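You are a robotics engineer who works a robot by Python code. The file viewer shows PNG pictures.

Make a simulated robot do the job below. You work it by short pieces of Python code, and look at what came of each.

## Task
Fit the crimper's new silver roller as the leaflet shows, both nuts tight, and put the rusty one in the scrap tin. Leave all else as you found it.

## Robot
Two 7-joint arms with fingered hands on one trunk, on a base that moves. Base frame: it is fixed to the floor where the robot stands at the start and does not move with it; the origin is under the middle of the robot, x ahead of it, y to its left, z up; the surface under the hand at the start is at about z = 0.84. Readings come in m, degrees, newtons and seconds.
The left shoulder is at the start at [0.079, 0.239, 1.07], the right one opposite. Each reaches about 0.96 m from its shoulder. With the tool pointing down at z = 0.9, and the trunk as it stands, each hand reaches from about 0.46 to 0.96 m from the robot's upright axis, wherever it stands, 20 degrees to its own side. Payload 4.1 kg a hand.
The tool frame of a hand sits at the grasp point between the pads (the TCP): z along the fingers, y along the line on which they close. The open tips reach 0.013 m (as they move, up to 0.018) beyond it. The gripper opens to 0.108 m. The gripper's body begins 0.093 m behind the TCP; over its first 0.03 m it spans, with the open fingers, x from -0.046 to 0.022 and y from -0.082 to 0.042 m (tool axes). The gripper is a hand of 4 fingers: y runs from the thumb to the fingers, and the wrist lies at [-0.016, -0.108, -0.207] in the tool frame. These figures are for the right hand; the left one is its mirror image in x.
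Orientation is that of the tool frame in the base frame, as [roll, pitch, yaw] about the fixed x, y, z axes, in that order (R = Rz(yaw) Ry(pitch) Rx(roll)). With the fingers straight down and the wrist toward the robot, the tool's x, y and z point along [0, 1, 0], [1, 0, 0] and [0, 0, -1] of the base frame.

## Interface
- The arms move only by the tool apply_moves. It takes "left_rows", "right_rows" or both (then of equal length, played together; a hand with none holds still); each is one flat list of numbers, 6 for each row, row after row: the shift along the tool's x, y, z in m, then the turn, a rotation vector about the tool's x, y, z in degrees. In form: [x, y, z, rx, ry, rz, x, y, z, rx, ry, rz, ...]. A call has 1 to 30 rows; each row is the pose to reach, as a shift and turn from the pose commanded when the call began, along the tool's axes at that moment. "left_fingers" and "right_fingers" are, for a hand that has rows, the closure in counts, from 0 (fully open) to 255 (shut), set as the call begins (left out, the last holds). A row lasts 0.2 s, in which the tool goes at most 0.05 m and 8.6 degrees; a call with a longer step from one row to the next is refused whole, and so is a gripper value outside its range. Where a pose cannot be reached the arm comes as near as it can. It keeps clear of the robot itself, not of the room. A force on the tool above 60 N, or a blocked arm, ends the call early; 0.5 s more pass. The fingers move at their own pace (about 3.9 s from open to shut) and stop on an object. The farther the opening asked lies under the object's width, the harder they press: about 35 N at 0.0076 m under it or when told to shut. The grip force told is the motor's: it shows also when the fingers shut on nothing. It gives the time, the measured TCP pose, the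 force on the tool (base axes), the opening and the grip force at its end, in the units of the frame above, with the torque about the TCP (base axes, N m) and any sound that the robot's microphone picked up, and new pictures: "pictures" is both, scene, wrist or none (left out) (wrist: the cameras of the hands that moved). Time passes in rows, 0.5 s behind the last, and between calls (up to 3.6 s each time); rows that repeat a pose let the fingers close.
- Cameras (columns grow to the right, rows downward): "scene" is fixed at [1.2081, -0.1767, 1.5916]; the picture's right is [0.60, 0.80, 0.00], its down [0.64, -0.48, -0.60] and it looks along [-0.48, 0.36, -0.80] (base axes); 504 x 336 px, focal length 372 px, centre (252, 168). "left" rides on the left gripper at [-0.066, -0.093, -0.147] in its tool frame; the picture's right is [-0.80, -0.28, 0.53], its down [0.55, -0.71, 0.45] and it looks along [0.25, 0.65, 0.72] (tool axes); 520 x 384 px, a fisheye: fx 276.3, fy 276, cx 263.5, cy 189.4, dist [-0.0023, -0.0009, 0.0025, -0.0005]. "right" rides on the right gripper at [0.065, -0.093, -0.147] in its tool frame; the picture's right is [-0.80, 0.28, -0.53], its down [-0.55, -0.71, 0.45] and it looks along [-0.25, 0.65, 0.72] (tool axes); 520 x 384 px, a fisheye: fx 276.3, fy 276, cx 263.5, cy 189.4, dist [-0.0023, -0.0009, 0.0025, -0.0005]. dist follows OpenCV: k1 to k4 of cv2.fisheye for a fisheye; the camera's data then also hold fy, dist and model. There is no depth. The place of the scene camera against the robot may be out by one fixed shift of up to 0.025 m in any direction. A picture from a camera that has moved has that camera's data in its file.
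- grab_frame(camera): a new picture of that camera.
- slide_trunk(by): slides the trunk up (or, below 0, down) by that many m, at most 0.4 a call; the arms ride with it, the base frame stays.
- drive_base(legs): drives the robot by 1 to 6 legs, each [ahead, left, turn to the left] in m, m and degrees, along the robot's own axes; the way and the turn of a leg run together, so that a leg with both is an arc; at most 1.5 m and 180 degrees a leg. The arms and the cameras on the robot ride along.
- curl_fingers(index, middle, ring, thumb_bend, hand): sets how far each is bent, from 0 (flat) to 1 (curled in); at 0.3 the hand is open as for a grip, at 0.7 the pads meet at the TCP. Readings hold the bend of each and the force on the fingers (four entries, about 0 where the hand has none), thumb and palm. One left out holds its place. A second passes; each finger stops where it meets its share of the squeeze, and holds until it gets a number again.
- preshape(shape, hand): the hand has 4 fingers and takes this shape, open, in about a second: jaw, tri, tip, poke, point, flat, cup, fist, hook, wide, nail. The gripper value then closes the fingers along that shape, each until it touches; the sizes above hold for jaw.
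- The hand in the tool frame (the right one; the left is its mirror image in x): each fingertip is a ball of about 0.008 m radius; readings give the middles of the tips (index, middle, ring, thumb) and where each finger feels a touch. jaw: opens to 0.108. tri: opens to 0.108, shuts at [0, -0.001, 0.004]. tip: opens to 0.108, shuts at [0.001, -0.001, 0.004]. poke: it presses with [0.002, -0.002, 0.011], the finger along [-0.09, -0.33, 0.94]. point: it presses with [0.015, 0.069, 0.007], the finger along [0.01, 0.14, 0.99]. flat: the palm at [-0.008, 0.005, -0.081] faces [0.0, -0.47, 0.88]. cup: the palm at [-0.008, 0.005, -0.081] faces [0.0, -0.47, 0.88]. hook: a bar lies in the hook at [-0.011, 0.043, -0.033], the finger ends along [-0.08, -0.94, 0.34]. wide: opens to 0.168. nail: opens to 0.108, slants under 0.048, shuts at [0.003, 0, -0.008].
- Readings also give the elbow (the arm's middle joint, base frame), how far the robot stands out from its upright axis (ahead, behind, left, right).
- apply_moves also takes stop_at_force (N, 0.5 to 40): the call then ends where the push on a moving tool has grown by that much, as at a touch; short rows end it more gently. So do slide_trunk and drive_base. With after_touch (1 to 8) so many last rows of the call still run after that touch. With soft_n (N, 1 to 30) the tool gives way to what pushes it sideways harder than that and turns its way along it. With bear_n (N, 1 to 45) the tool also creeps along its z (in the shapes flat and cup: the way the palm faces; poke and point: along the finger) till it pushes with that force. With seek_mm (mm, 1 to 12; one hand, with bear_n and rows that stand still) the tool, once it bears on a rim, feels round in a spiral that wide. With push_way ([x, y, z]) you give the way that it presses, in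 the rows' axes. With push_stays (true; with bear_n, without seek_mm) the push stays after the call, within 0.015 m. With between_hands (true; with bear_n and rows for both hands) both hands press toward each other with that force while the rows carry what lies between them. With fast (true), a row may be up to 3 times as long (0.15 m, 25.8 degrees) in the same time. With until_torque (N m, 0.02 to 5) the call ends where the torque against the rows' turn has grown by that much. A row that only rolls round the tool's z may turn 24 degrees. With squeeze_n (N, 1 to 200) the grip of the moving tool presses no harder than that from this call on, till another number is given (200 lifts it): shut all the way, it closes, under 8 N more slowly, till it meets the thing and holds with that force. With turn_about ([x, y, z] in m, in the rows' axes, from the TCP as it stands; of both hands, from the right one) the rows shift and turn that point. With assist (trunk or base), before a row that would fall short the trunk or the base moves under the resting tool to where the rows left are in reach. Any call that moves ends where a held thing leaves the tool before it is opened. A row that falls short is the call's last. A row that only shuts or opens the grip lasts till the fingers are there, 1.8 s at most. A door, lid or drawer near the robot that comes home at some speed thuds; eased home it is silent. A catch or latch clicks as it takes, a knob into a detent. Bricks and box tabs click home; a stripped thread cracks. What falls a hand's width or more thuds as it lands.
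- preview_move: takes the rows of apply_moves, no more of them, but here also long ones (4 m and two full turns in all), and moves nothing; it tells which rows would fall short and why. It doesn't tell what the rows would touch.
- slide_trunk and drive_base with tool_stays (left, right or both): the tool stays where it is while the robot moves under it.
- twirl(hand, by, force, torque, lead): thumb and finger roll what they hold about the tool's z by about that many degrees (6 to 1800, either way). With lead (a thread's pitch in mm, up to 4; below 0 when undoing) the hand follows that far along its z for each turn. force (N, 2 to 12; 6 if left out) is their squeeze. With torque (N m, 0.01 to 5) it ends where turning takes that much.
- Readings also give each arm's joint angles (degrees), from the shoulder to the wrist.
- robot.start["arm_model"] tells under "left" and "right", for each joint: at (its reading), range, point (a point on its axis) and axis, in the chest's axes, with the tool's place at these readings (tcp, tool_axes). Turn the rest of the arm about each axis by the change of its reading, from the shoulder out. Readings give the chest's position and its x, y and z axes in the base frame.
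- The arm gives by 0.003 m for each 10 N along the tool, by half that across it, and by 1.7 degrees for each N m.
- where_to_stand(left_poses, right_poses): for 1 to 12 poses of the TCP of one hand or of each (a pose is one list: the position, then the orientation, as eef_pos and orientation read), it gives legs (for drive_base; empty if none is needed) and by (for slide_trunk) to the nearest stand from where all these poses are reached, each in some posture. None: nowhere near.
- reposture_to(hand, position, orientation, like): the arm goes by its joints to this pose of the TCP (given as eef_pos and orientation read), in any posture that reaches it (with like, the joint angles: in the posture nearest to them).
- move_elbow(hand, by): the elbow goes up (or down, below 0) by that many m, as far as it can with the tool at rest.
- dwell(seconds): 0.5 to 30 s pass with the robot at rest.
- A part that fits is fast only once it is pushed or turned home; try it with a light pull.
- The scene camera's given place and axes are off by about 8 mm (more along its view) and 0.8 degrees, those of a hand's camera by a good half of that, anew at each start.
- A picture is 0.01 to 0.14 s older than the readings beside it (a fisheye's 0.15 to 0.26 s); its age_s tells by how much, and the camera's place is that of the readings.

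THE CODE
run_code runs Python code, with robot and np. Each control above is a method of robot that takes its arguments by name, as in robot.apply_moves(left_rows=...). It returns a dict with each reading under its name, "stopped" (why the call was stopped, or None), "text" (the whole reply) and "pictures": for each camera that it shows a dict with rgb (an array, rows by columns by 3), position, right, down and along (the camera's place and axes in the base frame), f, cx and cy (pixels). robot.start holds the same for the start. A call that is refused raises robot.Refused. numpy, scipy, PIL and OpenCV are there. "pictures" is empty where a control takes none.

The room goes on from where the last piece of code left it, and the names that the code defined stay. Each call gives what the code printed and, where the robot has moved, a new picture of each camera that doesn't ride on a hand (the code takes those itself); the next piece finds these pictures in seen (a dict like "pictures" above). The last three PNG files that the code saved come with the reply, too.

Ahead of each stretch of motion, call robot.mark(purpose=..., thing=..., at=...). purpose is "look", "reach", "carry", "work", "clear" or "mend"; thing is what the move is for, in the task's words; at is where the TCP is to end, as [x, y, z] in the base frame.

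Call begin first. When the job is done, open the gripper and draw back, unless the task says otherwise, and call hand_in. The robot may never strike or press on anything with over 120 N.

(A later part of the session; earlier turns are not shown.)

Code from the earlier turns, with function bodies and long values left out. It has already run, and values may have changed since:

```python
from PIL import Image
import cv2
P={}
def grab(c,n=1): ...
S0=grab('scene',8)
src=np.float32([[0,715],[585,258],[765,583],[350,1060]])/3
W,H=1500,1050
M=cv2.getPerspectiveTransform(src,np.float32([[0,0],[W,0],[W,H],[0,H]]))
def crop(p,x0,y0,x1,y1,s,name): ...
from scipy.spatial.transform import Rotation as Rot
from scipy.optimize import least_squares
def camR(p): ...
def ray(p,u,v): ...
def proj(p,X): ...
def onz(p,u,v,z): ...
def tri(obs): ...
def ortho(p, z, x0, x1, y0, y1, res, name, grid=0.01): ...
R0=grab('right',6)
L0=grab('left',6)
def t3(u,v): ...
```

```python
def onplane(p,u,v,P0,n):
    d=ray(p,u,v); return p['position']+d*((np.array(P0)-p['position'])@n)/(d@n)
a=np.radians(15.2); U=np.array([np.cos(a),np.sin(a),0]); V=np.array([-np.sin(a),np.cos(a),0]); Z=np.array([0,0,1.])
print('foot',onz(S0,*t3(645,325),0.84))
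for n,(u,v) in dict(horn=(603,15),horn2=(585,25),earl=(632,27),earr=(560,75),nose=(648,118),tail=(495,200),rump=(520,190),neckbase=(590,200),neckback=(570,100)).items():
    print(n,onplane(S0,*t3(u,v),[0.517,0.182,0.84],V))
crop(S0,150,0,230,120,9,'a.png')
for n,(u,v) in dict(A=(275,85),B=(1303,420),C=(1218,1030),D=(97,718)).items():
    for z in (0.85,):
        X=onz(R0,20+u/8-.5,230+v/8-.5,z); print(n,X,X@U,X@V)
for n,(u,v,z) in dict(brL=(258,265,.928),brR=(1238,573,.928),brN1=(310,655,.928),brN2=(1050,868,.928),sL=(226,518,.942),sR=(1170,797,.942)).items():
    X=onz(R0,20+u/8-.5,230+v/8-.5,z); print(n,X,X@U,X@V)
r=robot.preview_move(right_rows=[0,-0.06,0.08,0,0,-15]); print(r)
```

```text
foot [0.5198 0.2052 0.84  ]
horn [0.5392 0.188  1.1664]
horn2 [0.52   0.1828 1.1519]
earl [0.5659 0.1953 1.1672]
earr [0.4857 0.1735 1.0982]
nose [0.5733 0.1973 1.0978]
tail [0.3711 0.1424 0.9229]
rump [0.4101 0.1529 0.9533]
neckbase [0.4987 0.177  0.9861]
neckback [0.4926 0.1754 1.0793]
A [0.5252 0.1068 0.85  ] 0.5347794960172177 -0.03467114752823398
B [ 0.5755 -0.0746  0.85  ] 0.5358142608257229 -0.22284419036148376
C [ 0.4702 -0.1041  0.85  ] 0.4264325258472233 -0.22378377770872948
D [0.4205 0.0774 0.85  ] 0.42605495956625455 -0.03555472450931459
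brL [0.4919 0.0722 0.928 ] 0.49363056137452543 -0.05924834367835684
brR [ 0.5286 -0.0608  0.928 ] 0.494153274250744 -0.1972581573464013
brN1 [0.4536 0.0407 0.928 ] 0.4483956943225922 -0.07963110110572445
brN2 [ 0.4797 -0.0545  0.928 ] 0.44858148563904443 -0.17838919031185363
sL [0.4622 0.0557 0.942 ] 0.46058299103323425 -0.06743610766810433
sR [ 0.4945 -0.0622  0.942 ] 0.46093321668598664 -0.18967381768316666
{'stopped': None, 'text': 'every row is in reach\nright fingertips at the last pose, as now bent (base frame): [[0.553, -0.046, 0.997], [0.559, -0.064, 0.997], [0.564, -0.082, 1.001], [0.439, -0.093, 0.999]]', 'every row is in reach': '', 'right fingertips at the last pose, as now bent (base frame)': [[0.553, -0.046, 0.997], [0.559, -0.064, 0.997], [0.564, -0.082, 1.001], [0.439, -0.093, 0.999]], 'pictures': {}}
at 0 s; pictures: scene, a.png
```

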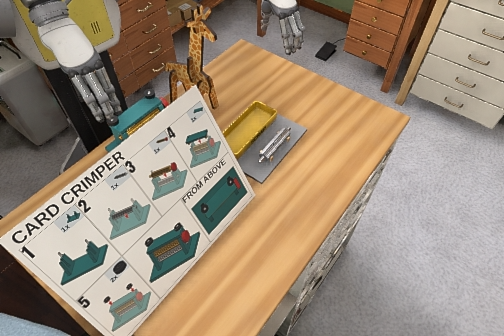

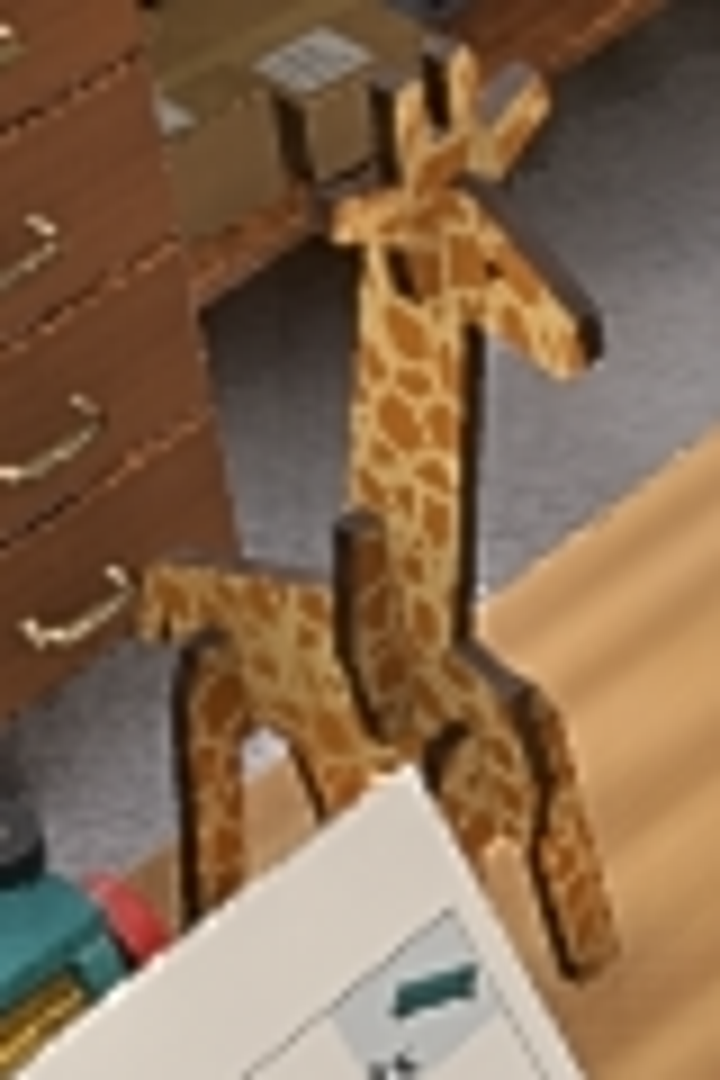

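```python
AM=robot.start['arm_model']
def fk(h,q):
    m=AM[h]; R=np.eye(3); t=np.zeros(3); pts=[]
    for i in range(7):
        p=np.array(m['point'][i]); ax=np.array(m['axis'][i]); ax=ax/np.linalg.norm(ax)
        pts.append(R@p+t)
        Ri=Rot.from_rotvec(ax*np.radians(q[i]-m['at'][i])).as_matrix()
        t=R@(p-Ri@p)+t; R=R@Ri
    return R@np.array(m['tcp'])+t, R@np.array(m['tool_axes']).T, np.array(pts)
def Rdown(yaw,pitch=0,roll=0):
    R=Rot.from_euler('z',yaw,degrees=True).as_matrix()@np.array([[0,1,0],[1,0,0],[0,0,-1.]])
    return R@Rot.from_rotvec([pitch,roll,0],degrees=True).as_matrix()
def W(u,v,z): return u*U+v*V+z*Z
def uvz(X): X=np.asarray(X); return np.stack([X@U,X@V,X@Z],-1)
def ik(h,X,R,chest,hd=0,q0=None):
    m=AM[h]; rg=np.array(m['range']); mid=rg.mean(1); half=(rg[:,1]-rg[:,0])/2
    C=Rot.from_euler('z',hd,degrees=True).as_matrix()
    Xc=C.T@(X-chest); Rc=C.T@R
    def f(q):
        p,Rq,_=fk(h,q); return np.r_[(p-Xc)*1000,Rot.from_matrix(Rq@Rc.T).as_rotvec()*300,((q-mid)/half)**3]
    s=least_squares(f,np.array(m['at']) if q0 is None else q0,bounds=(rg[:,0],rg[:,1]))
    p,Rq,pts=fk(h,s.x); return s.x,np.linalg.norm(p-Xc),pts@C.T+chest
poses={'right':[('nutL',W(.461,-.067,.935)),('nutR',W(.461,-.19,.935)),('roll',W(.481,-.129,.875)),('tab',W(.5,-.35,.85))],
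'left':[('roll',W(.481,-.129,.875)),('rollup',W(.481,-.129,1.0)),('tin',np.array([.66,.225,.87])),('silver',np.array([.739,.249,.86])),('over',W(.45,.04,1.2))]}
for ch in ([0,0,1.069],[0,0,1.25],[-0.1,0,1.2]):
  print(ch)
  for h in poses:
    for n,X in poses[h]:
        q,e,pts=ik(h,X,Rdown(15.2),np.array(ch)); print(' ',h,n,q.round(0),round(e,4),'elbow',uvz(pts[3]).round(2))
def pose6(X,R): return list(map(float,np.r_[X,Rot.from_matrix(R).as_euler('xyz',degrees=True)]))
print(robot.where_to_stand(left_poses=[pose6(X,Rdown(15.2)) for n,X in poses['left']],right_poses=[pose6(X,Rdown(15.2)) for n,X in poses['right']]))
```

```text
[0, 0, 1.069]
  right nutL [ 116.   37.  -90.  117. -106.   69.  -84.] 0.0 elbow [ 0.33 -0.38  1.28]
  right nutR [ 106.   58.  -87.  124. -108.   67.  -99.] 0.0 elbow [ 0.26 -0.51  1.25]
  right roll [ 105.   43.  -92.  120. -116.   67.  -87.] 0.0 elbow [ 0.33 -0.44  1.23]
  right tab [  85.   74.  -86.  115. -114.   52. -124.] 0.0 elbow [ 0.17 -0.6   1.16]
  left roll [ 107.   37. -101.  136.   63.  -87.  140.] 0.0 elbow [0.51 0.17 1.22]
  left rollup [123.  44. -95. 134.  82. -82. 130.] 0.0 elbow [0.45 0.2  1.33]
  left tin [ 80.  65. -84. 120.  51. -76.  96.] 0.0 elbow [0.48 0.38 1.12]
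  left silver [ 77.  59. -80. 102.  52. -71.  84.] 0.0 elbow [0.5  0.36 1.09]
  left over [137.  76. -79. 136. 110. -95. 102.] 0.0 elbow [0.34 0.4  1.36]
[0, 0, 1.25]
  right nutL [ 100.   25. -101.  116. -131.   69.  -69.] 0.0 elbow [ 0.39 -0.35  1.34]
  right nutR [  85.   48.  -92.  124. -136.   69.  -88.] 0.0 elbow [ 0.31 -0.5   1.29]
  right roll [  86.   33.  -99.  114. -141.   67.  -79.] 0.0 elbow [ 0.36 -0.43  1.26]
  right tab [  62.   63.  -81.  108. -138.   47. -117.] 0.0 elbow [ 0.2  -0.59  1.21]
  left roll [  73.   29. -101.  124.   34.  -98.  133.] 0.0 elbow [0.52 0.18 1.17]
  left rollup [  97.   34. -102.  134.   54.  -90.  141.] 0.0 elbow [0.52 0.17 1.34]
  left tin [ 51.  52. -73. 108.  27. -74.  92.] 0.0 elbow [0.46 0.37 1.13]
  left silver [ 52.  46. -68.  90.  31. -67.  80.] 0.0 elbow [0.47 0.34 1.11]
  left over [  88.   59.  -48.  144.   91. -115.  114.] 0.0442 elbow [0.49 0.34 1.35]
[-0.1, 0, 1.2]
  right nutL [ 100.   32.  -96.  102. -121.   61.  -91.] 0.0 elbow [ 0.27 -0.36  1.3 ]
  right nutR [  91.   49.  -92.  107. -122.   57. -105.] 0.0 elbow [ 0.21 -0.47  1.28]
  right roll [  90.   37.  -96.   99. -128.   56.  -97.] 0.0 elbow [ 0.26 -0.41  1.25]
  right tab [  79.   58.  -96.   89. -117.   36. -129.] 0.0 elbow [ 0.16 -0.53  1.23]
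  left roll [ 80.  32. -96. 113.  42. -87. 122.] 0.0 elbow [0.43 0.21 1.17]
  left rollup [100.  38. -98. 120.  60. -83. 124.] 0.0 elbow [0.42 0.21 1.31]
  left tin [ 62.  47. -74.  90.  39. -69.  82.] 0.0 elbow [0.4  0.34 1.12]
  left silver [ 63.  37. -66.  66.  41. -62.  66.] 0.0 elbow [0.41 0.28 1.09]
  left over [119.  71. -90. 138.  84. -84. 106.] 0.0 elbow [0.32 0.4  1.44]
{'stopped': None, 'text': 'legs: []\nby: 0.0', 'legs': [], 'by': 0.0, 'pictures': {}}
at 0 s; pictures: scene
```

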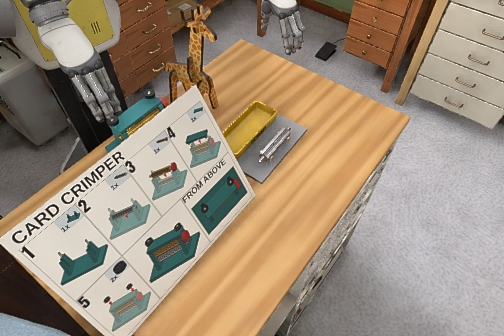

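```python
def seg(a,b,n=8): return [np.array(a)+(np.array(b)-np.array(a))*t for t in np.linspace(0,1,n)]
G=seg((.52,.04,.97),(.52,.04,1.12))+seg((.56,.04,.97),(.56,.04,1.12))+seg((.55,.04,1.13),(.608,.04,1.10))+seg((.555,-.004,1.135),(.555,.084,1.135))+[np.array([.555,.028,1.165]),np.array([.555,.052,1.165])]+seg((.395,.04,.94),(.52,.04,.99))+seg((.548,-.002,.84),(.548,.012,.98))+seg((.548,.082,.84),(.548,.068,.98))+seg((.446,-.002,.84),(.446,.012,.95))+seg((.446,.082,.84),(.446,.068,.95))
G=np.array([W(*g) for g in G])
LF=np.array([W(*g) for g in seg((.676,-.10,1.10),(.676,-.5,1.10),25)+seg((.676,-.10,1.10),(.82,-.10,.84),15)])
def dseg(Pp,a,b):
    t=np.clip((Pp-a)@(b-a)/((b-a)@(b-a)+1e-12),0,1); return np.linalg.norm(Pp-(a+t[:,None]*(b-a)),axis=1).min()
def clear(h,X,R,pts,O):
    s=1 if h=='right' else -1
    T=lambda x,y,z:X+R@np.array([s*x,y,z])
    caps=[(pts[1],pts[3],.06),(pts[3],pts[4],.06),(pts[4],pts[5],.05),(pts[5],T(-.013,-.02,-.1),.045),(T(.065,-.093,-.147),T(.03,-.08,-.17),.025),(T(-.013,.03,-.09),T(-.01,.02,-.02),.035),(T(0,-.03,-.09),T(0,-.02,-.01),.02)]
    return np.array([dseg(O,a,b)-r for a,b,r in caps])
def jac(h,q):
    p,R,_=fk(h,q); J=np.zeros((6,7))
    for i in range(7):
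        d=np.array(q,float); d[i]+=0.01; p2,R2,_=fk(h,d); J[:3,i]=(p2-p)/0.01; J[3:,i]=Rot.from_matrix(R2@R.T).as_rotvec()/0.01
    return J
def track(h,q,X,R,chest,hd=0):
    C=Rot.from_euler('z',hd,degrees=True).as_matrix(); Xc=C.T@(X-chest); Rc=C.T@R; q=np.array(q,float)
    for it in range(5):
        p,Rq,pts=fk(h,q); e=np.r_[Xc-p,Rot.from_matrix(Rc@Rq.T).as_rotvec()]
        if np.abs(e).max()<2e-4: break
        q=q+np.linalg.pinv(jac(h,q))@e
    return q,fk(h,q)[2]@C.T+chest
print(uvz(Rdown(15.2,25)@np.array([0,-.108,-.207])))
for ch,hd in (([0,0,1.069],0),([0,0,1.25],0),([0,0,1.35],0),([-.06,0,1.25],0),([0,0,1.25],15),([0,-.05,1.25],15),([0,-.05,1.35],15)):
    print(ch,hd); ch=np.array(ch)
    for n,X,pt in [('roll',W(.481,-.129,.875),0),('up',W(.481,-.129,1.0),0),('up2',W(.56,-.1,1.2),10),('over',W(.696,.045,1.2),25),('tin',W(.696,.045,.87),25),('tin',W(.696,.045,.87),35),('silver',W(.778,.047,.86),15)]:
        R=Rdown(15.2,pt); q,e,pts=ik('left',X,R,ch,hd,q0=np.array([80,40,-90,110,40,-80,110.]))
        print('  ',n,q.round(0),round(e,3),uvz(pts[3]).round(2),'G',clear('left',X,R,pts,G).round(2),'L',clear('left',X,R,pts,LF).min().round(2))
```

```text
[-0.0104  0.      0.2332]
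[0, 0, 1.069] 0
   roll [ 107.   37. -101.  136.   63.  -87.  140.] 0.0 [0.51 0.17 1.22] G [0.07 0.02 0.03 0.09 0.18 0.1  0.11] L 0.18
   up [123.  44. -95. 134.  82. -82. 130.] 0.0 [0.45 0.2  1.33] G [0.18 0.12 0.12 0.11 0.2  0.09 0.13] L 0.13
   up2 [132.  52. -88. 102. 108. -89.  90.] 0.0 [0.41 0.25 1.37] G [0.25 0.22 0.21 0.13 0.25 0.09 0.1 ] L 0.11
   over [123.  56. -94.  73. 115. -96.  56.] 0.0 [0.44 0.28 1.33] G [0.23 0.2  0.2  0.17 0.22 0.12 0.12] L 0.16
   tin [ 88.  60. -87. 101.  87. -74.  75.] 0.0 [0.5  0.34 1.16] G [0.2  0.11 0.03 0.04 0.07 0.14 0.12] L 0.06
   tin [ 90.  57. -87.  91.  99. -78.  66.] 0.0 [0.5  0.32 1.16] G [0.18 0.09 0.05 0.07 0.1  0.14 0.12] L 0.06
   silver [ 83.  56. -83.  90.  75. -71.  71.] 0.0 [0.51 0.33 1.12] G [0.18 0.1  0.06 0.08 0.12 0.22 0.19] L 0.06
[0, 0, 1.25] 0
   roll [  73.   29. -101.  124.   34.  -98.  133.] 0.0 [0.52 0.18 1.17] G [0.05 0.01 0.01 0.09 0.18 0.1  0.11] L 0.18
   up [  97.   34. -102.  134.   54.  -90.  141.] 0.0 [0.52 0.17 1.34] G [0.15 0.09 0.09 0.11 0.2  0.09 0.13] L 0.13
   up2 [117.  52. -92. 121.  90. -79. 108.] 0.0 [0.47 0.25 1.48] G [0.31 0.26 0.23 0.13 0.25 0.09 0.1 ] L 0.11
   over [106.  62. -90.  95. 102. -82.  68.] 0.0 [0.47 0.33 1.43] G [0.31 0.27 0.24 0.17 0.22 0.12 0.12] L 0.16
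   tin [ 67.  51. -81.  94.  68. -69.  77.] 0.0 [0.5  0.33 1.2 ] G [0.2  0.11 0.03 0.04 0.07 0.14 0.12] L 0.06
   tin [ 70.  48. -82.  84.  82. -71.  66.] 0.0 [0.51 0.31 1.21] G [0.18 0.09 0.05 0.07 0.1  0.14 0.12] L 0.06
   silver [ 62.  46. -75.  81.  56. -65.  71.] 0.0 [0.5  0.31 1.16] G [0.17 0.09 0.05 0.08 0.12 0.22 0.19] L 0.06
[0, 0, 1.35] 0
   roll [ 13.   3. -52. 101. -23. -94.  68.] 0.0 [0.23 0.17 0.98] G [0.16 0.08 0.07 0.09 0.18 0.1  0.11] L 0.18
   up [  78.   30. -102.  127.   38.  -96.  136.] 0.0 [0.52 0.18 1.31] G [0.13 0.06 0.07 0.11 0.2  0.09 0.13] L 0.13
   up2 [105.  49. -94. 125.  76. -78. 115.] 0.0 [0.5  0.25 1.51] G [0.33 0.27 0.23 0.13 0.25 0.09 0.1 ] L 0.11
   over [ 94.  61. -88. 100.  92. -77.  73.] 0.0 [0.49 0.34 1.47] G [0.35 0.29 0.25 0.17 0.22 0.12 0.12] L 0.16
   tin [ 55.  43. -77.  83.  58. -66.  72.] 0.0 [0.48 0.31 1.21] G [0.19 0.1  0.02 0.04 0.07 0.14 0.12] L 0.06
   tin [ 60.  40. -78.  73.  74. -68.  62.] 0.0 [0.49 0.28 1.23] G [0.17 0.08 0.05 0.07 0.1  0.14 0.12] L 0.06
   silver [ 52.  36. -68.  67.  47. -61.  64.] 0.0 [0.47 0.28 1.18] G [0.15 0.07 0.04 0.08 0.12 0.22 0.19] L 0.06
[-0.06, 0, 1.25] 0
   roll [ 71.  30. -96. 115.  34. -92. 124.] 0.0 [0.46 0.21 1.16] G [0.1  0.05 0.05 0.09 0.18 0.1  0.11] L 0.18
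   up [ 94.  36. -99. 125.  53. -87. 131.] 0.0 [0.47 0.2  1.32] G [0.17 0.1  0.11 0.11 0.2  0.09 0.13] L 0.13
   up2 [113.  49. -92. 110.  88. -79.  99.] 0.0 [0.42 0.25 1.46] G [0.32 0.26 0.23 0.13 0.25 0.09 0.1 ] L 0.11
   over [104.  54. -89.  79. 101. -83.  60.] 0.0 [0.44 0.3  1.41] G [0.31 0.25 0.23 0.17 0.22 0.12 0.12] L 0.16
   tin [ 68.  44. -79.  78.  71. -68.  66.] 0.0 [0.45 0.3  1.19] G [0.19 0.09 0.02 0.04 0.07 0.14 0.12] L 0.06
   tin [ 71.  39. -80.  64.  85. -73.  55.] 0.0 [0.46 0.26 1.19] G [0.15 0.06 0.04 0.07 0.1  0.14 0.12] L 0.06
   silver [ 65.  36. -71.  60.  59. -64.  58.] 0.0 [0.45 0.26 1.15] G [0.14 0.06 0.04 0.08 0.12 0.22 0.19] L 0.06
[0, 0, 1.25] 15
   roll [  77.   14. -100.  113.   35.  -91.  125.] 0.0 [0.46 0.21 1.17] G [0.1  0.05 0.05 0.09 0.18 0.1  0.11] L 0.18
   up [101.  19. -99. 123.  55. -85. 132.] 0.0 [0.47 0.19 1.33] G [0.18 0.11 0.11 0.11 0.2  0.09 0.13] L 0.13
   up2 [118.  34. -88. 108.  90. -76. 100.] 0.0 [0.42 0.25 1.47] G [0.33 0.27 0.23 0.13 0.25 0.09 0.1 ] L 0.11
   over [108.  38. -87.  78. 103. -82.  60.] 0.0 [0.44 0.3  1.42] G [0.31 0.26 0.23 0.17 0.22 0.12 0.12] L 0.16
   tin [ 74.  29. -83.  76.  71. -69.  67.] 0.0 [0.46 0.3  1.18] G [0.19 0.09 0.02 0.04 0.07 0.14 0.12] L 0.06
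   tin [ 77.  23. -83.  62.  84. -73.  55.] 0.0 [0.46 0.26 1.19] G [0.15 0.06 0.04 0.07 0.1  0.14 0.12] L 0.06
   silver [ 71.  21. -76.  58.  59. -64.  58.] 0.0 [0.45 0.26 1.15] G [0.14 0.06 0.04 0.08 0.12 0.22 0.19] L 0.06
[0, -0.05, 1.25] 15
   roll [ 73.  21. -98. 118.  30. -92. 120.] 0.0 [0.44 0.21 1.15] G [0.11 0.06 0.06 0.09 0.18 0.1  0.11] L 0.18
   up [ 97.  27. -99. 128.  51. -86. 129.] 0.0 [0.46 0.2  1.32] G [0.18 0.11 0.11 0.11 0.2  0.09 0.13] L 0.13
   up2 [116.  40. -89. 112.  89. -76.  97.] 0.0 [0.4  0.25 1.47] G [0.33 0.27 0.23 0.13 0.25 0.09 0.1 ] L 0.11
   over [106.  42. -87.  77. 103. -82.  56.] 0.0 [0.42 0.28 1.42] G [0.3  0.25 0.23 0.17 0.22 0.12 0.12] L 0.16
   tin [ 72.  33. -82.  76.  71. -69.  62.] 0.0 [0.44 0.28 1.18] G [0.18 0.08 0.02 0.04 0.07 0.14 0.12] L 0.06
   tin [ 75.  27. -82.  62.  84. -73.  50.] 0.0 [0.45 0.24 1.19] G [0.14 0.05 0.02 0.07 0.1  0.14 0.12] L 0.06
   silver [ 69.  24. -73.  57.  59. -63.  53.] 0.0 [0.44 0.24 1.15] G [0.13 0.04 0.03 0.08 0.12 0.22 0.19] L 0.06
[0, -0.05, 1.35] 15
   roll [ 29.   8. -70.  99.  -6. -92.  78.] 0.0 [0.26 0.2  1.02] G [0.16 0.08 0.07 0.09 0.18 0.1  0.11] L 0.18
   up [ 78.  22. -99. 120.  35. -91. 123.] 0.0 [0.45 0.21 1.29] G [0.17 0.1  0.1  0.11 0.2  0.09 0.13] L 0.13
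   up2 [105.  37. -92. 115.  75. -75. 104.] 0.0 [0.43 0.25 1.5 ] G [0.35 0.27 0.23 0.13 0.25 0.09 0.1 ] L 0.11
   over [ 97.  42. -86.  83.  94. -76.  61.] 0.0 [0.43 0.29 1.46] G [0.34 0.27 0.24 0.17 0.22 0.12 0.12] L 0.16
   tin [ 62.  24. -77.  63.  62. -65.  56.] 0.0 [0.42 0.25 1.2 ] G [0.17 0.06 0.01 0.04 0.07 0.14 0.12] L 0.06
   tin [ 67.  16. -76.  43.  76. -69.  41.] 0.0 [0.43 0.19 1.21] G [0.12 0.02 0.   0.07 0.1  0.14 0.12] L 0.06
   silver [ 65.  12. -75.  36.  60. -52.  44.] 0.0 [0.42 0.17 1.2 ] G [ 0.11  0.01 -0.01  0.08  0.12  0.22  0.19] L 0.06
at 0 s; pictures: none, as the robot has not moved
```

```python
def sweep(h,X,R,ch,hd,q,O,step=6):
    rg=np.array(AM[h]['range']); out=[]
    for sg in (-1,1):
        qq=q.copy(); nprev=None; o=[]
        for k in range(60):
            n=np.linalg.svd(jac(h,qq))[2][-1]
            if nprev is None: n=n*sg*np.sign(n[0])
            elif n@nprev<0: n=-n
            nprev=n; qq,pts=track(h,qq+step*n,X,R,ch,hd)
            if (qq<rg[:,0]).any() or (qq>rg[:,1]).any(): break
            o.append((qq.round(0),uvz(pts[3]).round(2),clear(h,X,R,pts,O).min().round(3)))
        out=o[::-1] if sg<0 else out+o
    return out
for ch in ([-.05,0,1.069],[-.05,0,1.2]):
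    ch=np.array(ch); print(ch)
    for n,X,pt in [('roll',W(.481,-.129,.875),0),('tin',W(.70,.045,.87),35),('silver',W(.778,.047,.86),12)]:
        R=Rdown(15.2,pt); q,e,pts=ik('left',X,R,ch,0,q0=np.array([80,40,-90,110,40,-80,110.]))
        print(' ',n)
        for o in sweep('left',X,R,ch,0,q,G)[::4]: print('    ',*o)
for u,v in [(365,290),(520,240),(115,437),(205,372)]: print(onz(S0,*t3(u,v),0))
```

```text
[-0.05   0.     1.069]
  roll
     [  75.   32.  -70.  127.   49. -113.  114.] [0.48 0.21 1.03] 0.026
     [  87.   37.  -83.  128.   56. -101.  123.] [0.48 0.21 1.11] 0.038
     [100.  38. -96. 128.  61. -88. 130.] [0.47 0.2  1.19] 0.041
     [ 116.   36. -113.  128.   64.  -72.  137.] [0.43 0.17 1.27] 0.075
     [ 128.   30. -125.  128.   66.  -57.  144.] [0.39 0.12 1.33] 0.086
     [ 138.   22. -137.  128.   65.  -43.  151.] [0.33 0.07 1.37] 0.086
  tin
     [  64.   30.  -28.   71.   54. -115.   49.] [0.46 0.23 0.97] 0.04
     [  68.   38.  -42.   73.   68. -107.   54.] [0.47 0.27 1.01] 0.045
     [ 74.  44. -57.  74.  80. -97.  57.] [0.47 0.29 1.06] 0.047
     [ 83.  48. -74.  74.  91. -88.  58.] [0.47 0.29 1.1 ] 0.047
     [ 94.  49. -94.  74. 105. -76.  56.] [0.47 0.28 1.16] 0.043
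     [ 102.   46. -111.   73.  117.  -68.   52.] [0.46 0.25 1.2 ] 0.033
     [ 109.   41. -126.   70.  131.  -61.   46.] [0.45 0.21 1.23] 0.024
     [ 114.   35. -139.   67.  147.  -57.   38.] [0.45 0.17 1.25] 0.017
  silver
     [ 110.   -2.  144.   54. -115.  -49.   -8.] [ 0.4  -0.01  1.16] -0.048
     [ 105.   -6.  128.   54. -100.  -57.  -11.] [ 0.4  -0.02  1.13] -0.028
     [ 99. -10. 111.  54. -86. -64. -11.] [ 0.4  -0.03  1.1 ] -0.021
     [ 92. -11.  94.  54. -74. -72. -10.] [ 0.4  -0.03  1.06] -0.014
     [ 85. -11.  76.  55. -61. -79.  -7.] [ 0.4  -0.02  1.02] -0.008
     [ 78. -10.  59.  57. -48. -86.  -3.] [0.4  0.   0.99] -0.017
     [ 72.  -6.  43.  58. -35. -92.   2.] [0.41 0.03 0.96] -0.044
     [ 66.  -1.  27.  61. -21. -97.   9.] [0.42 0.06 0.93] -0.051
     [  62.    6.   12.   64.   -7. -100.   17.] [0.42 0.1  0.92] -0.042
     [  60.   13.   -2.   67.    8. -102.   27.] [0.44 0.15 0.91] -0.023
     [  59.   22.  -16.   70.   22. -100.   36.] [0.45 0.2  0.93] 0.012
     [ 61.  31. -30.  73.  36. -97.  46.] [0.46 0.24 0.95] 0.042
     [ 65.  39. -44.  75.  49. -90.  54.] [0.46 0.28 0.99] 0.044
     [ 72.  45. -60.  77.  60. -82.  60.] [0.47 0.3  1.04] 0.045
     [ 80.  49. -77.  78.  70. -72.  65.] [0.47 0.3  1.09] 0.044
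     [ 92.  50. -98.  79.  81. -60.  68.] [0.47 0.29 1.15] 0.04
     [ 101.   48. -115.   79.   91.  -50.   69.] [0.46 0.27 1.2 ] 0.034
     [ 109.   43. -130.   79.  103.  -40.   67.] [0.45 0.23 1.24] 0.019
     [ 115.   37. -143.   77.  118.  -32.   61.] [0.44 0.18 1.26] 0.006
[-0.05  0.    1.2 ]
  roll
     [  43.   16.  -60.  115.    9. -115.   87.] [0.37 0.2  0.94] -0.002
     [  52.   24.  -70.  118.   21. -111.  100.] [0.41 0.21 1.  ] 0.017
     [  63.   29.  -80.  120.   31. -105.  113.] [0.45 0.22 1.07] 0.052
     [ 75.  32. -93. 121.  39. -96. 125.] [0.47 0.21 1.14] 0.041
     [  91.   31. -109.  122.   46.  -83.  137.] [0.48 0.17 1.24] 0.039
     [ 103.   27. -121.  122.   49.  -71.  147.] [0.46 0.13 1.31] 0.068
     [ 114.   20. -133.  122.   50.  -58.  157.] [0.43 0.07 1.36] 0.086
     [ 124.   11. -143.  121.   48.  -45.  168.] [0.38 0.02 1.4 ] 0.086
  tin
     [  98.   -2.  146.   45. -119.  -64.   -2.] [0.42 0.01 1.22] -0.02
     [  94.   -5.  130.   44. -104.  -71.   -5.] [0.42 0.   1.19] -0.028
     [ 89.  -8. 113.  44. -90. -77.  -5.] [ 0.41 -0.    1.16] -0.046
     [ 83. -10.  95.  44. -75. -84.  -5.] [0.41 0.   1.14] -0.031
     [ 77. -10.  78.  45. -61. -90.  -3.] [0.4  0.01 1.11] -0.031
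     [ 71.  -9.  61.  47. -47. -96.   1.] [0.4  0.02 1.08] -0.031
     [  66.   -6.   44.   49.  -33. -101.    5.] [0.4  0.04 1.05] -0.035
     [  61.   -2.   29.   52.  -18. -105.   11.] [0.4  0.07 1.03] -0.047
     [  57.    3.   14.   55.   -3. -108.   18.] [0.41 0.1  1.02] -0.03
     [  55.   10.   -0.   59.   13. -109.   27.] [0.41 0.14 1.01] -0.001
     [  54.   17.  -14.   62.   29. -108.   35.] [0.42 0.18 1.01] 0.018
     [  55.   25.  -28.   65.   44. -104.   43.] [0.44 0.22 1.03] 0.028
     [ 58.  32. -42.  68.  58. -97.  50.] [0.45 0.25 1.07] 0.037
     [ 64.  39. -58.  69.  71. -89.  55.] [0.46 0.28 1.11] 0.043
     [ 72.  42. -74.  70.  83. -79.  57.] [0.47 0.28 1.16] 0.046
     [ 82.  43. -95.  70.  98. -68.  57.] [0.48 0.27 1.21] 0.045
     [  91.   41. -111.   69.  110.  -59.   54.] [0.48 0.24 1.25] 0.043
     [  97.   37. -125.   68.  125.  -52.   49.] [0.48 0.2  1.28] 0.04
     [ 102.   31. -138.   65.  141.  -47.   40.] [0.47 0.16 1.3 ] 0.033
  silver
     [  99.   -3.  147.   49. -115.  -39.   -7.] [0.42 0.   1.22] -0.021
     [  94.   -7.  131.   48. -100.  -46.   -9.] [ 0.41 -0.01  1.19] -0.038
     [ 89. -10. 114.  48. -85. -53.  -9.] [ 0.4  -0.01  1.16] -0.039
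     [ 83. -12.  97.  49. -72. -60.  -8.] [ 0.39 -0.01  1.13] -0.029
     [ 76. -13.  79.  50. -60. -66.  -5.] [ 0.39 -0.    1.09] -0.026
     [ 69. -11.  61.  52. -47. -73.  -1.] [0.39 0.01 1.06] -0.024
     [ 63.  -8.  44.  53. -35. -78.   4.] [0.39 0.04 1.03] -0.037
     [ 57.  -3.  27.  56. -22. -83.  11.] [0.39 0.07 1.01] -0.042
     [ 53.   3.  11.  58.  -8. -86.  19.] [0.39 0.11 0.99] -0.022
     [ 51.  11.  -4.  61.   6. -87.  28.] [0.4  0.15 0.99] -0.003
     [ 51.  19. -19.  64.  19. -87.  37.] [0.42 0.2  1.  ] 0.024
     [ 53.  28. -34.  67.  32. -83.  46.] [0.43 0.24 1.03] 0.033
     [ 57.  35. -50.  70.  44. -77.  55.] [0.45 0.27 1.06] 0.037
     [ 64.  41. -66.  72.  54. -70.  62.] [0.46 0.29 1.11] 0.04
     [ 75.  45. -88.  73.  66. -59.  70.] [0.47 0.29 1.17] 0.041
     [  84.   44. -105.   74.   75.  -49.   74.] [0.48 0.27 1.22] 0.039
     [  92.   41. -122.   74.   84.  -39.   77.] [0.48 0.24 1.26] 0.035
     [  99.   35. -137.   74.   96.  -28.   77.] [0.47 0.2  1.29] 0.028
[-0.6858  0.2226  0.    ]
[-0.6311  0.5597  0.    ]
[-0.594  -0.3237 -0.    ]
[-0.6562 -0.1289  0.    ]
at 0 s; pictures: none, as the robot has not moved
```

```python
robot.mark(purpose='reach',thing='right nut',at=[0.4945,-0.062,0.935])
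st=robot.drive_base(legs=[[-0.05,0,0]])
print(st['text'])
R1=grab('right',4); L1=grab('left',4)
def big(p,name,s=3): crop(p,0,0,p['rgb'].shape[1],p['rgb'].shape[0],s,name)
big(R1,'a.png'); big(L1,'b.png')
```

```text
t: 1.5
left_eef_pos: [0.4786, 0.4204, 0.9943]
left_orientation: [-179.7, 0.1, 90.0]
left_wrist_force: [-0.3, 0.2, 0.0]
left_ft_torque: [0.02, 0.03, -0.03]
left_grip_width: 0.1074
left_grasp_force: 0.0
left_shape: jaw
left_bend: [0.3, 0.3, 0.3, 0.3]
left_finger forces: [0.0, 0.0, 0.0, 0.0, 0.0, 0.0]
left_fingertips: [[-0.0092, 0.0607, 0.0044], [0.0094, 0.0622, 0.0036], [0.028, 0.0618, 0.0001], [0.0062, -0.061, 0.0017]]
left_joint angles: [24.5, 74.5, 6.2, 131.7, 71.3, -96.3, 44.7]
left_elbow: [0.1425, 0.5979, 0.9994]
right_eef_pos: [0.5097, -0.0699, 1.0795]
right_orientation: [-179.8, 0.1, 90.0]
right_wrist_force: [0.5, -0.3, 0.0]
right_ft_torque: [0.0, 0.01, 0.02]
right_grip_width: 0.108
right_grasp_force: 0.1
right_shape: jaw
right_bend: [0.3, 0.3, 0.3, 0.3]
right_finger forces: [0.0, 0.1, 0.0, 0.0, 0.1, 0.0]
right_fingertips: [[0.0092, 0.0614, 0.0032], [-0.0102, 0.0616, 0.0037], [-0.0275, 0.0624, 0.0002], [-0.0067, -0.0618, 0.0018]]
right_joint angles: [97.0, 52.6, -54.0, 105.7, -104.1, 99.6, -109.3]
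right_elbow: [0.3639, -0.4073, 1.2026]
trunk travel left (down, up): [-0.575, 0.365]
robot x, y, heading: [-0.0503, 0.0004, 0.1]
stands out: [0.641, 0.289, 0.683, 0.478]
chest position: [-0.0444, 0.0015, 1.0667]
chest axes: [[1.0, 0.0, -0.0042], [0.0, 1.0, -0.0013], [0.0042, 0.0013, 1.0]]
at 2 s; pictures: scene, a.png, b.png
```

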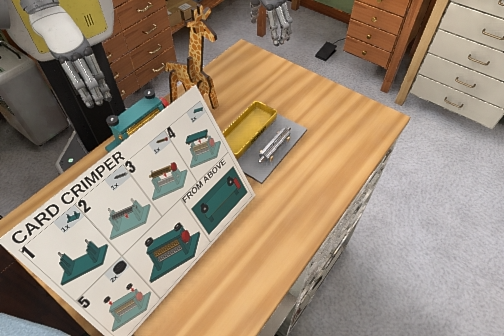

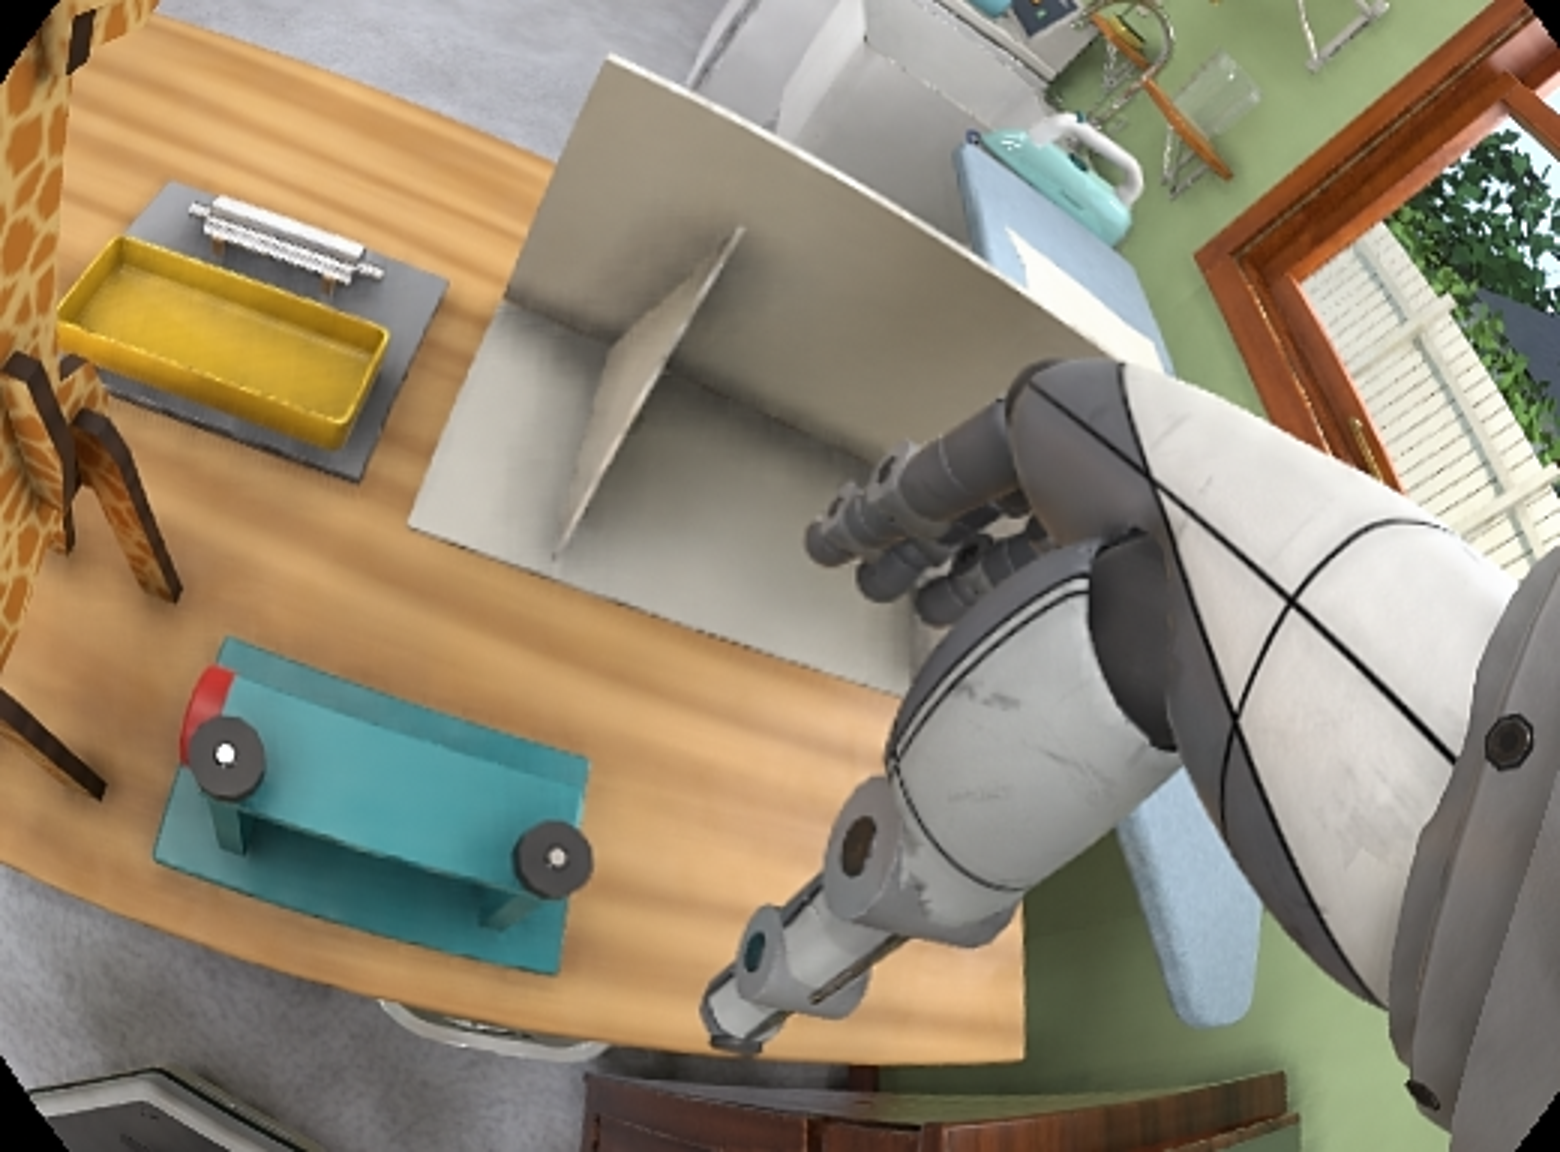

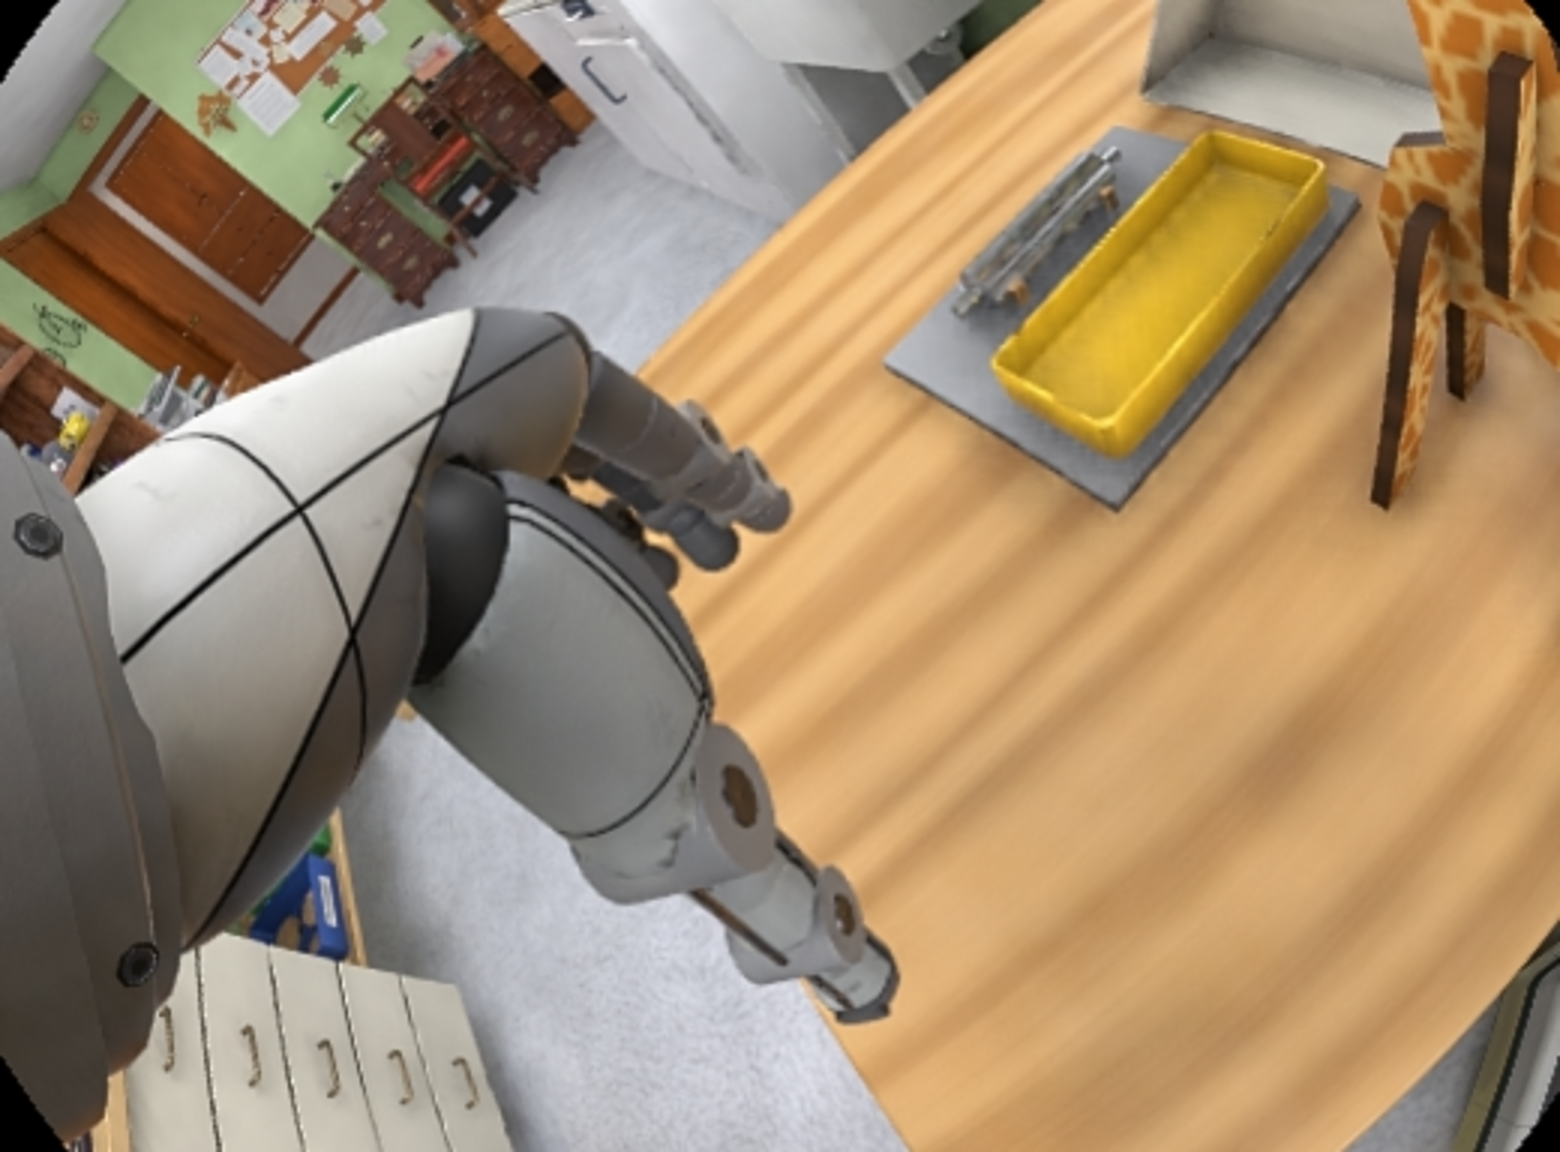

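```python
from scipy.spatial.transform import Slerp
from scipy.interpolate import PchipInterpolator
def cur(h,s=None):
    s=s or st; return np.array(s[h+'_eef_pos']),Rot.from_euler('xyz',s[h+'_orientation'],degrees=True).as_matrix()
def show(h,s=None):
    s=s or st; X,R=cur(h,s)
    print('t',s['t'],h,'uvz',uvz(X),'ori',s[h+'_orientation'],'F',uvz(s[h+'_wrist_force']).round(1),'T',s[h+'_ft_torque'],'w',s[h+'_grip_width'],'gf',s[h+'_grasp_force'],'ff',s[h+'_finger forces'],'stopped',s['stopped'])
    print('   tips',s[h+'_fingertips'],'q',s[h+'_joint angles'],'elbow',uvz(s[h+'_elbow']).round(2),'chest',s['chest position'])
    for k in s:
        if k not in robot.start: print('   *',k,':',s[k])
def path(h,wps,step=0.035,ang=7,nmin=2,n=None):
    X0,R0_=cur(h); Xs=[X0]+[np.array(w[0]) for w in wps]; Rs=[R0_]+[w[1] for w in wps]
    d=[max(np.linalg.norm(Xs[i+1]-Xs[i])/step,np.degrees(Rot.from_matrix(Rs[i].T@Rs[i+1]).magnitude())/ang,1e-3) for i in range(len(wps))]
    s=np.r_[0,np.cumsum(d)]; n=n or max(nmin,int(np.ceil(s[-1]*1.15)))
    t=np.linspace(0,1,n+1)[1:]; t=0.65*t+0.35*(3*t**2-2*t**3); ss=np.clip(t*s[-1],0,s[-1])
    Pp=PchipInterpolator(s,uvz(np.array(Xs)))(ss); Pp=np.array([W(*p) for p in Pp]); Rr=Slerp(s,Rot.from_matrix(Rs))(ss).as_matrix()
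    return Pp,Rr
def torows(h,Pp,Rr):
    X0,R0_=cur(h); rows=[]
    for X,R in zip(Pp,Rr): rows+=list(R0_.T@(X-X0))+list(Rot.from_matrix(R0_.T@R).as_rotvec(degrees=True))
    return [float(x) for x in rows]
def go(h,wps,fing=None,step=0.035,ang=7,hold=0,nmin=2,n=None,**kw):
    global st
    Pp,Rr=path(h,wps,step,ang,nmin,n); rows=torows(h,Pp,Rr); rows+=rows[-6:]*hold
    a={h+'_rows':rows}
    if fing is not None: a[h+'_fingers']=int(fing)
    st=robot.apply_moves(**a,**kw); show(h); return st
def rel(h,rows,fing=None,**kw):
    global st
    a={h+'_rows':[float(x) for r in rows for x in (list(r)+[0]*6)[:6]]}
    if fing is not None: a[h+'_fingers']=int(fing)
    st=robot.apply_moves(**a,**kw); show(h); return st
def cnt(w): return int(round(255*(1-w/0.108)))
def mark(p,t,X): robot.mark(purpose=p,thing=t,at=[float(x) for x in X])
RD=Rdown(15.2)
st=robot.preshape(shape='tip',hand='right'); show('right')
go('right',[(W(.461,-.19,.975),RD)],fing=cnt(0.048),n=7)
R2=grab('right',4); big(R2,'a.png')
```

```text
t 2.4 right uvz [ 0.4716 -0.2012  1.0808] ori [-179.9, 0.1, 89.9] F [-0.2  0.6  0.7] T [-0.03, -0.01, -0.01] w 0.1003 gf 0.1 ff [0.1, 0.0, 0.1, 0.1, 0.0, 0.0] stopped None
   tips [[-0.0004, 0.0609, 0.0028], [-0.0102, -0.0036, -0.0454], [-0.0278, -0.0081, -0.057], [-0.0067, -0.0618, 0.0018]] q [97.0, 52.6, -54.0, 105.8, -104.1, 99.6, -109.3] elbow [ 0.25 -0.49  1.21] chest [-0.0449, 0.0015, 1.0667]
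t 5.0 right uvz [ 0.4603 -0.1911  0.9745] ori [-179.9, 0.1, 105.4] F [-0.1 -0.2 -0.4] T [0.03, 0.0, -0.01] w 0.0476 gf 0.0 ff [0.0, 0.0, 0.0, 0.0, 0.1, 0.0] stopped None
   tips [[0.0005, 0.0312, 0.0039], [-0.0101, -0.0039, -0.0513], [-0.027, -0.0077, -0.0591], [-0.0029, -0.0325, 0.0028]] q [85.3, 54.2, -56.2, 115.6, -110.0, 86.2, -116.6] elbow [ 0.24 -0.52  1.14] chest [-0.0448, 0.0014, 1.0667]
   * right joints allow a turn about the tool's z of : [330.0, -40.0]
at 5 s; pictures: scene, a.png
```

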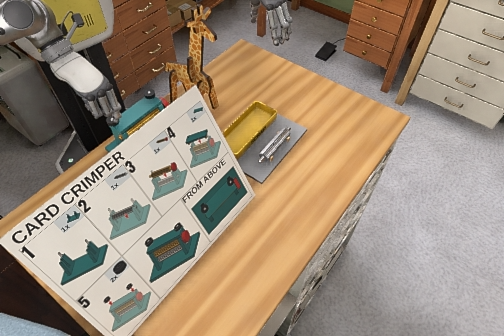

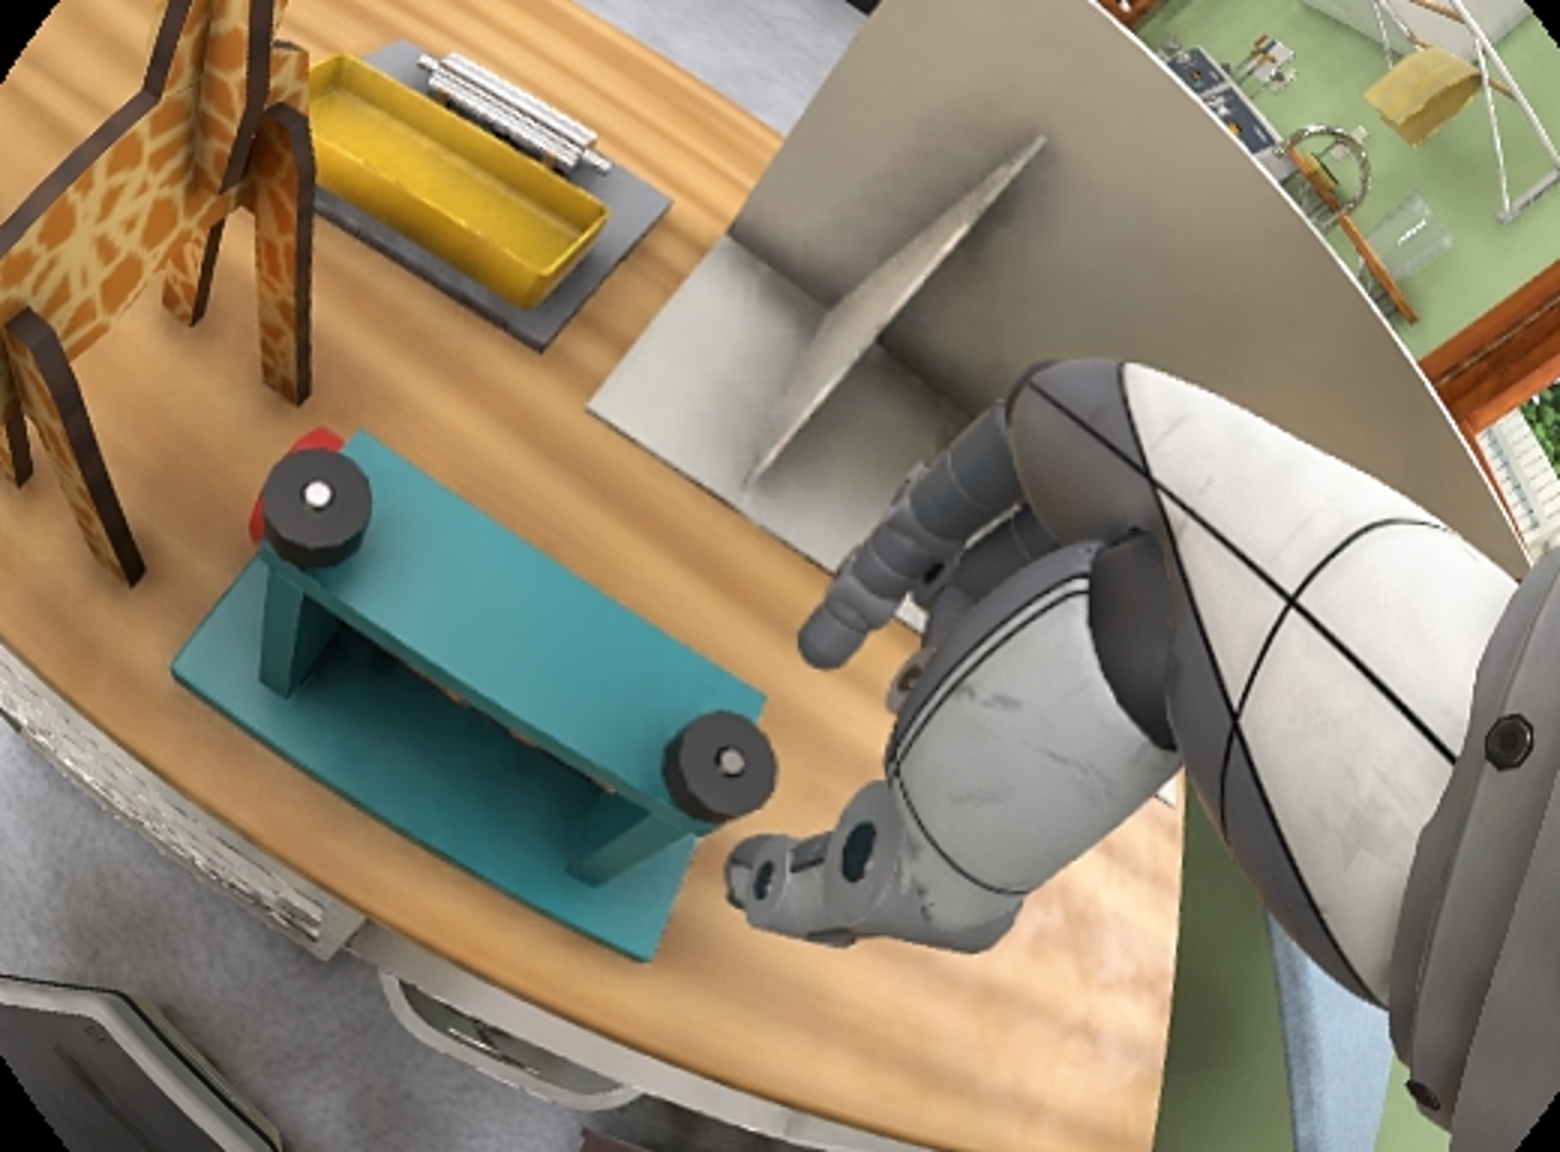

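```python
def zoom(p,x0,y0,x1,y1,s,name,pts=None,lines=None,gamma=1.0):
    a=(255*(p['rgb'][y0:y1,x0:x1]/255.)**gamma).astype(np.uint8)
    im=cv2.resize(a,None,fx=s,fy=s,interpolation=cv2.INTER_CUBIC)
    f=lambda X:tuple(np.round((proj(p,X)-[x0,y0]+.5)*s-.5).astype(int).tolist())
    for X in (pts if pts is not None else []): cv2.drawMarker(im,f(X),(255,0,255),cv2.MARKER_CROSS,12,1)
    for L in (lines or []):
        q=np.array([f(X) for X in L]); cv2.polylines(im,[q.astype(np.int32)],False,(255,255,0),1,cv2.LINE_AA)
    Image.fromarray(im).save(name); return im
def circ(C,r,n=Z,k=40):
    n=np.array(n)/np.linalg.norm(n); a=np.cross(n,[1,0.1,0.2]); a/=np.linalg.norm(a); b=np.cross(n,a)
    return [C+r*(np.cos(t)*a+np.sin(t)*b) for t in np.linspace(0,2*np.pi,k)]
def tipsW(h,s=None):
    s=s or st; X,R=cur(h,s); return X+np.array(s[h+'_fingertips'])@R.T
st2=st
T=tipsW('right')
zoom(R2,180,190,310,330,9,'a.png',pts=T[[0,3]],lines=[circ(t,0.008,t-R2['position']) for t in T[[0,3]]],gamma=.8)
zoom(R2,45,130,165,245,10,'b.png',gamma=.8)
zoom(R1,40,200,210,335,8,'c.png',gamma=.8)
```

```text
at 5 s; pictures: a.png, b.png, c.png
```

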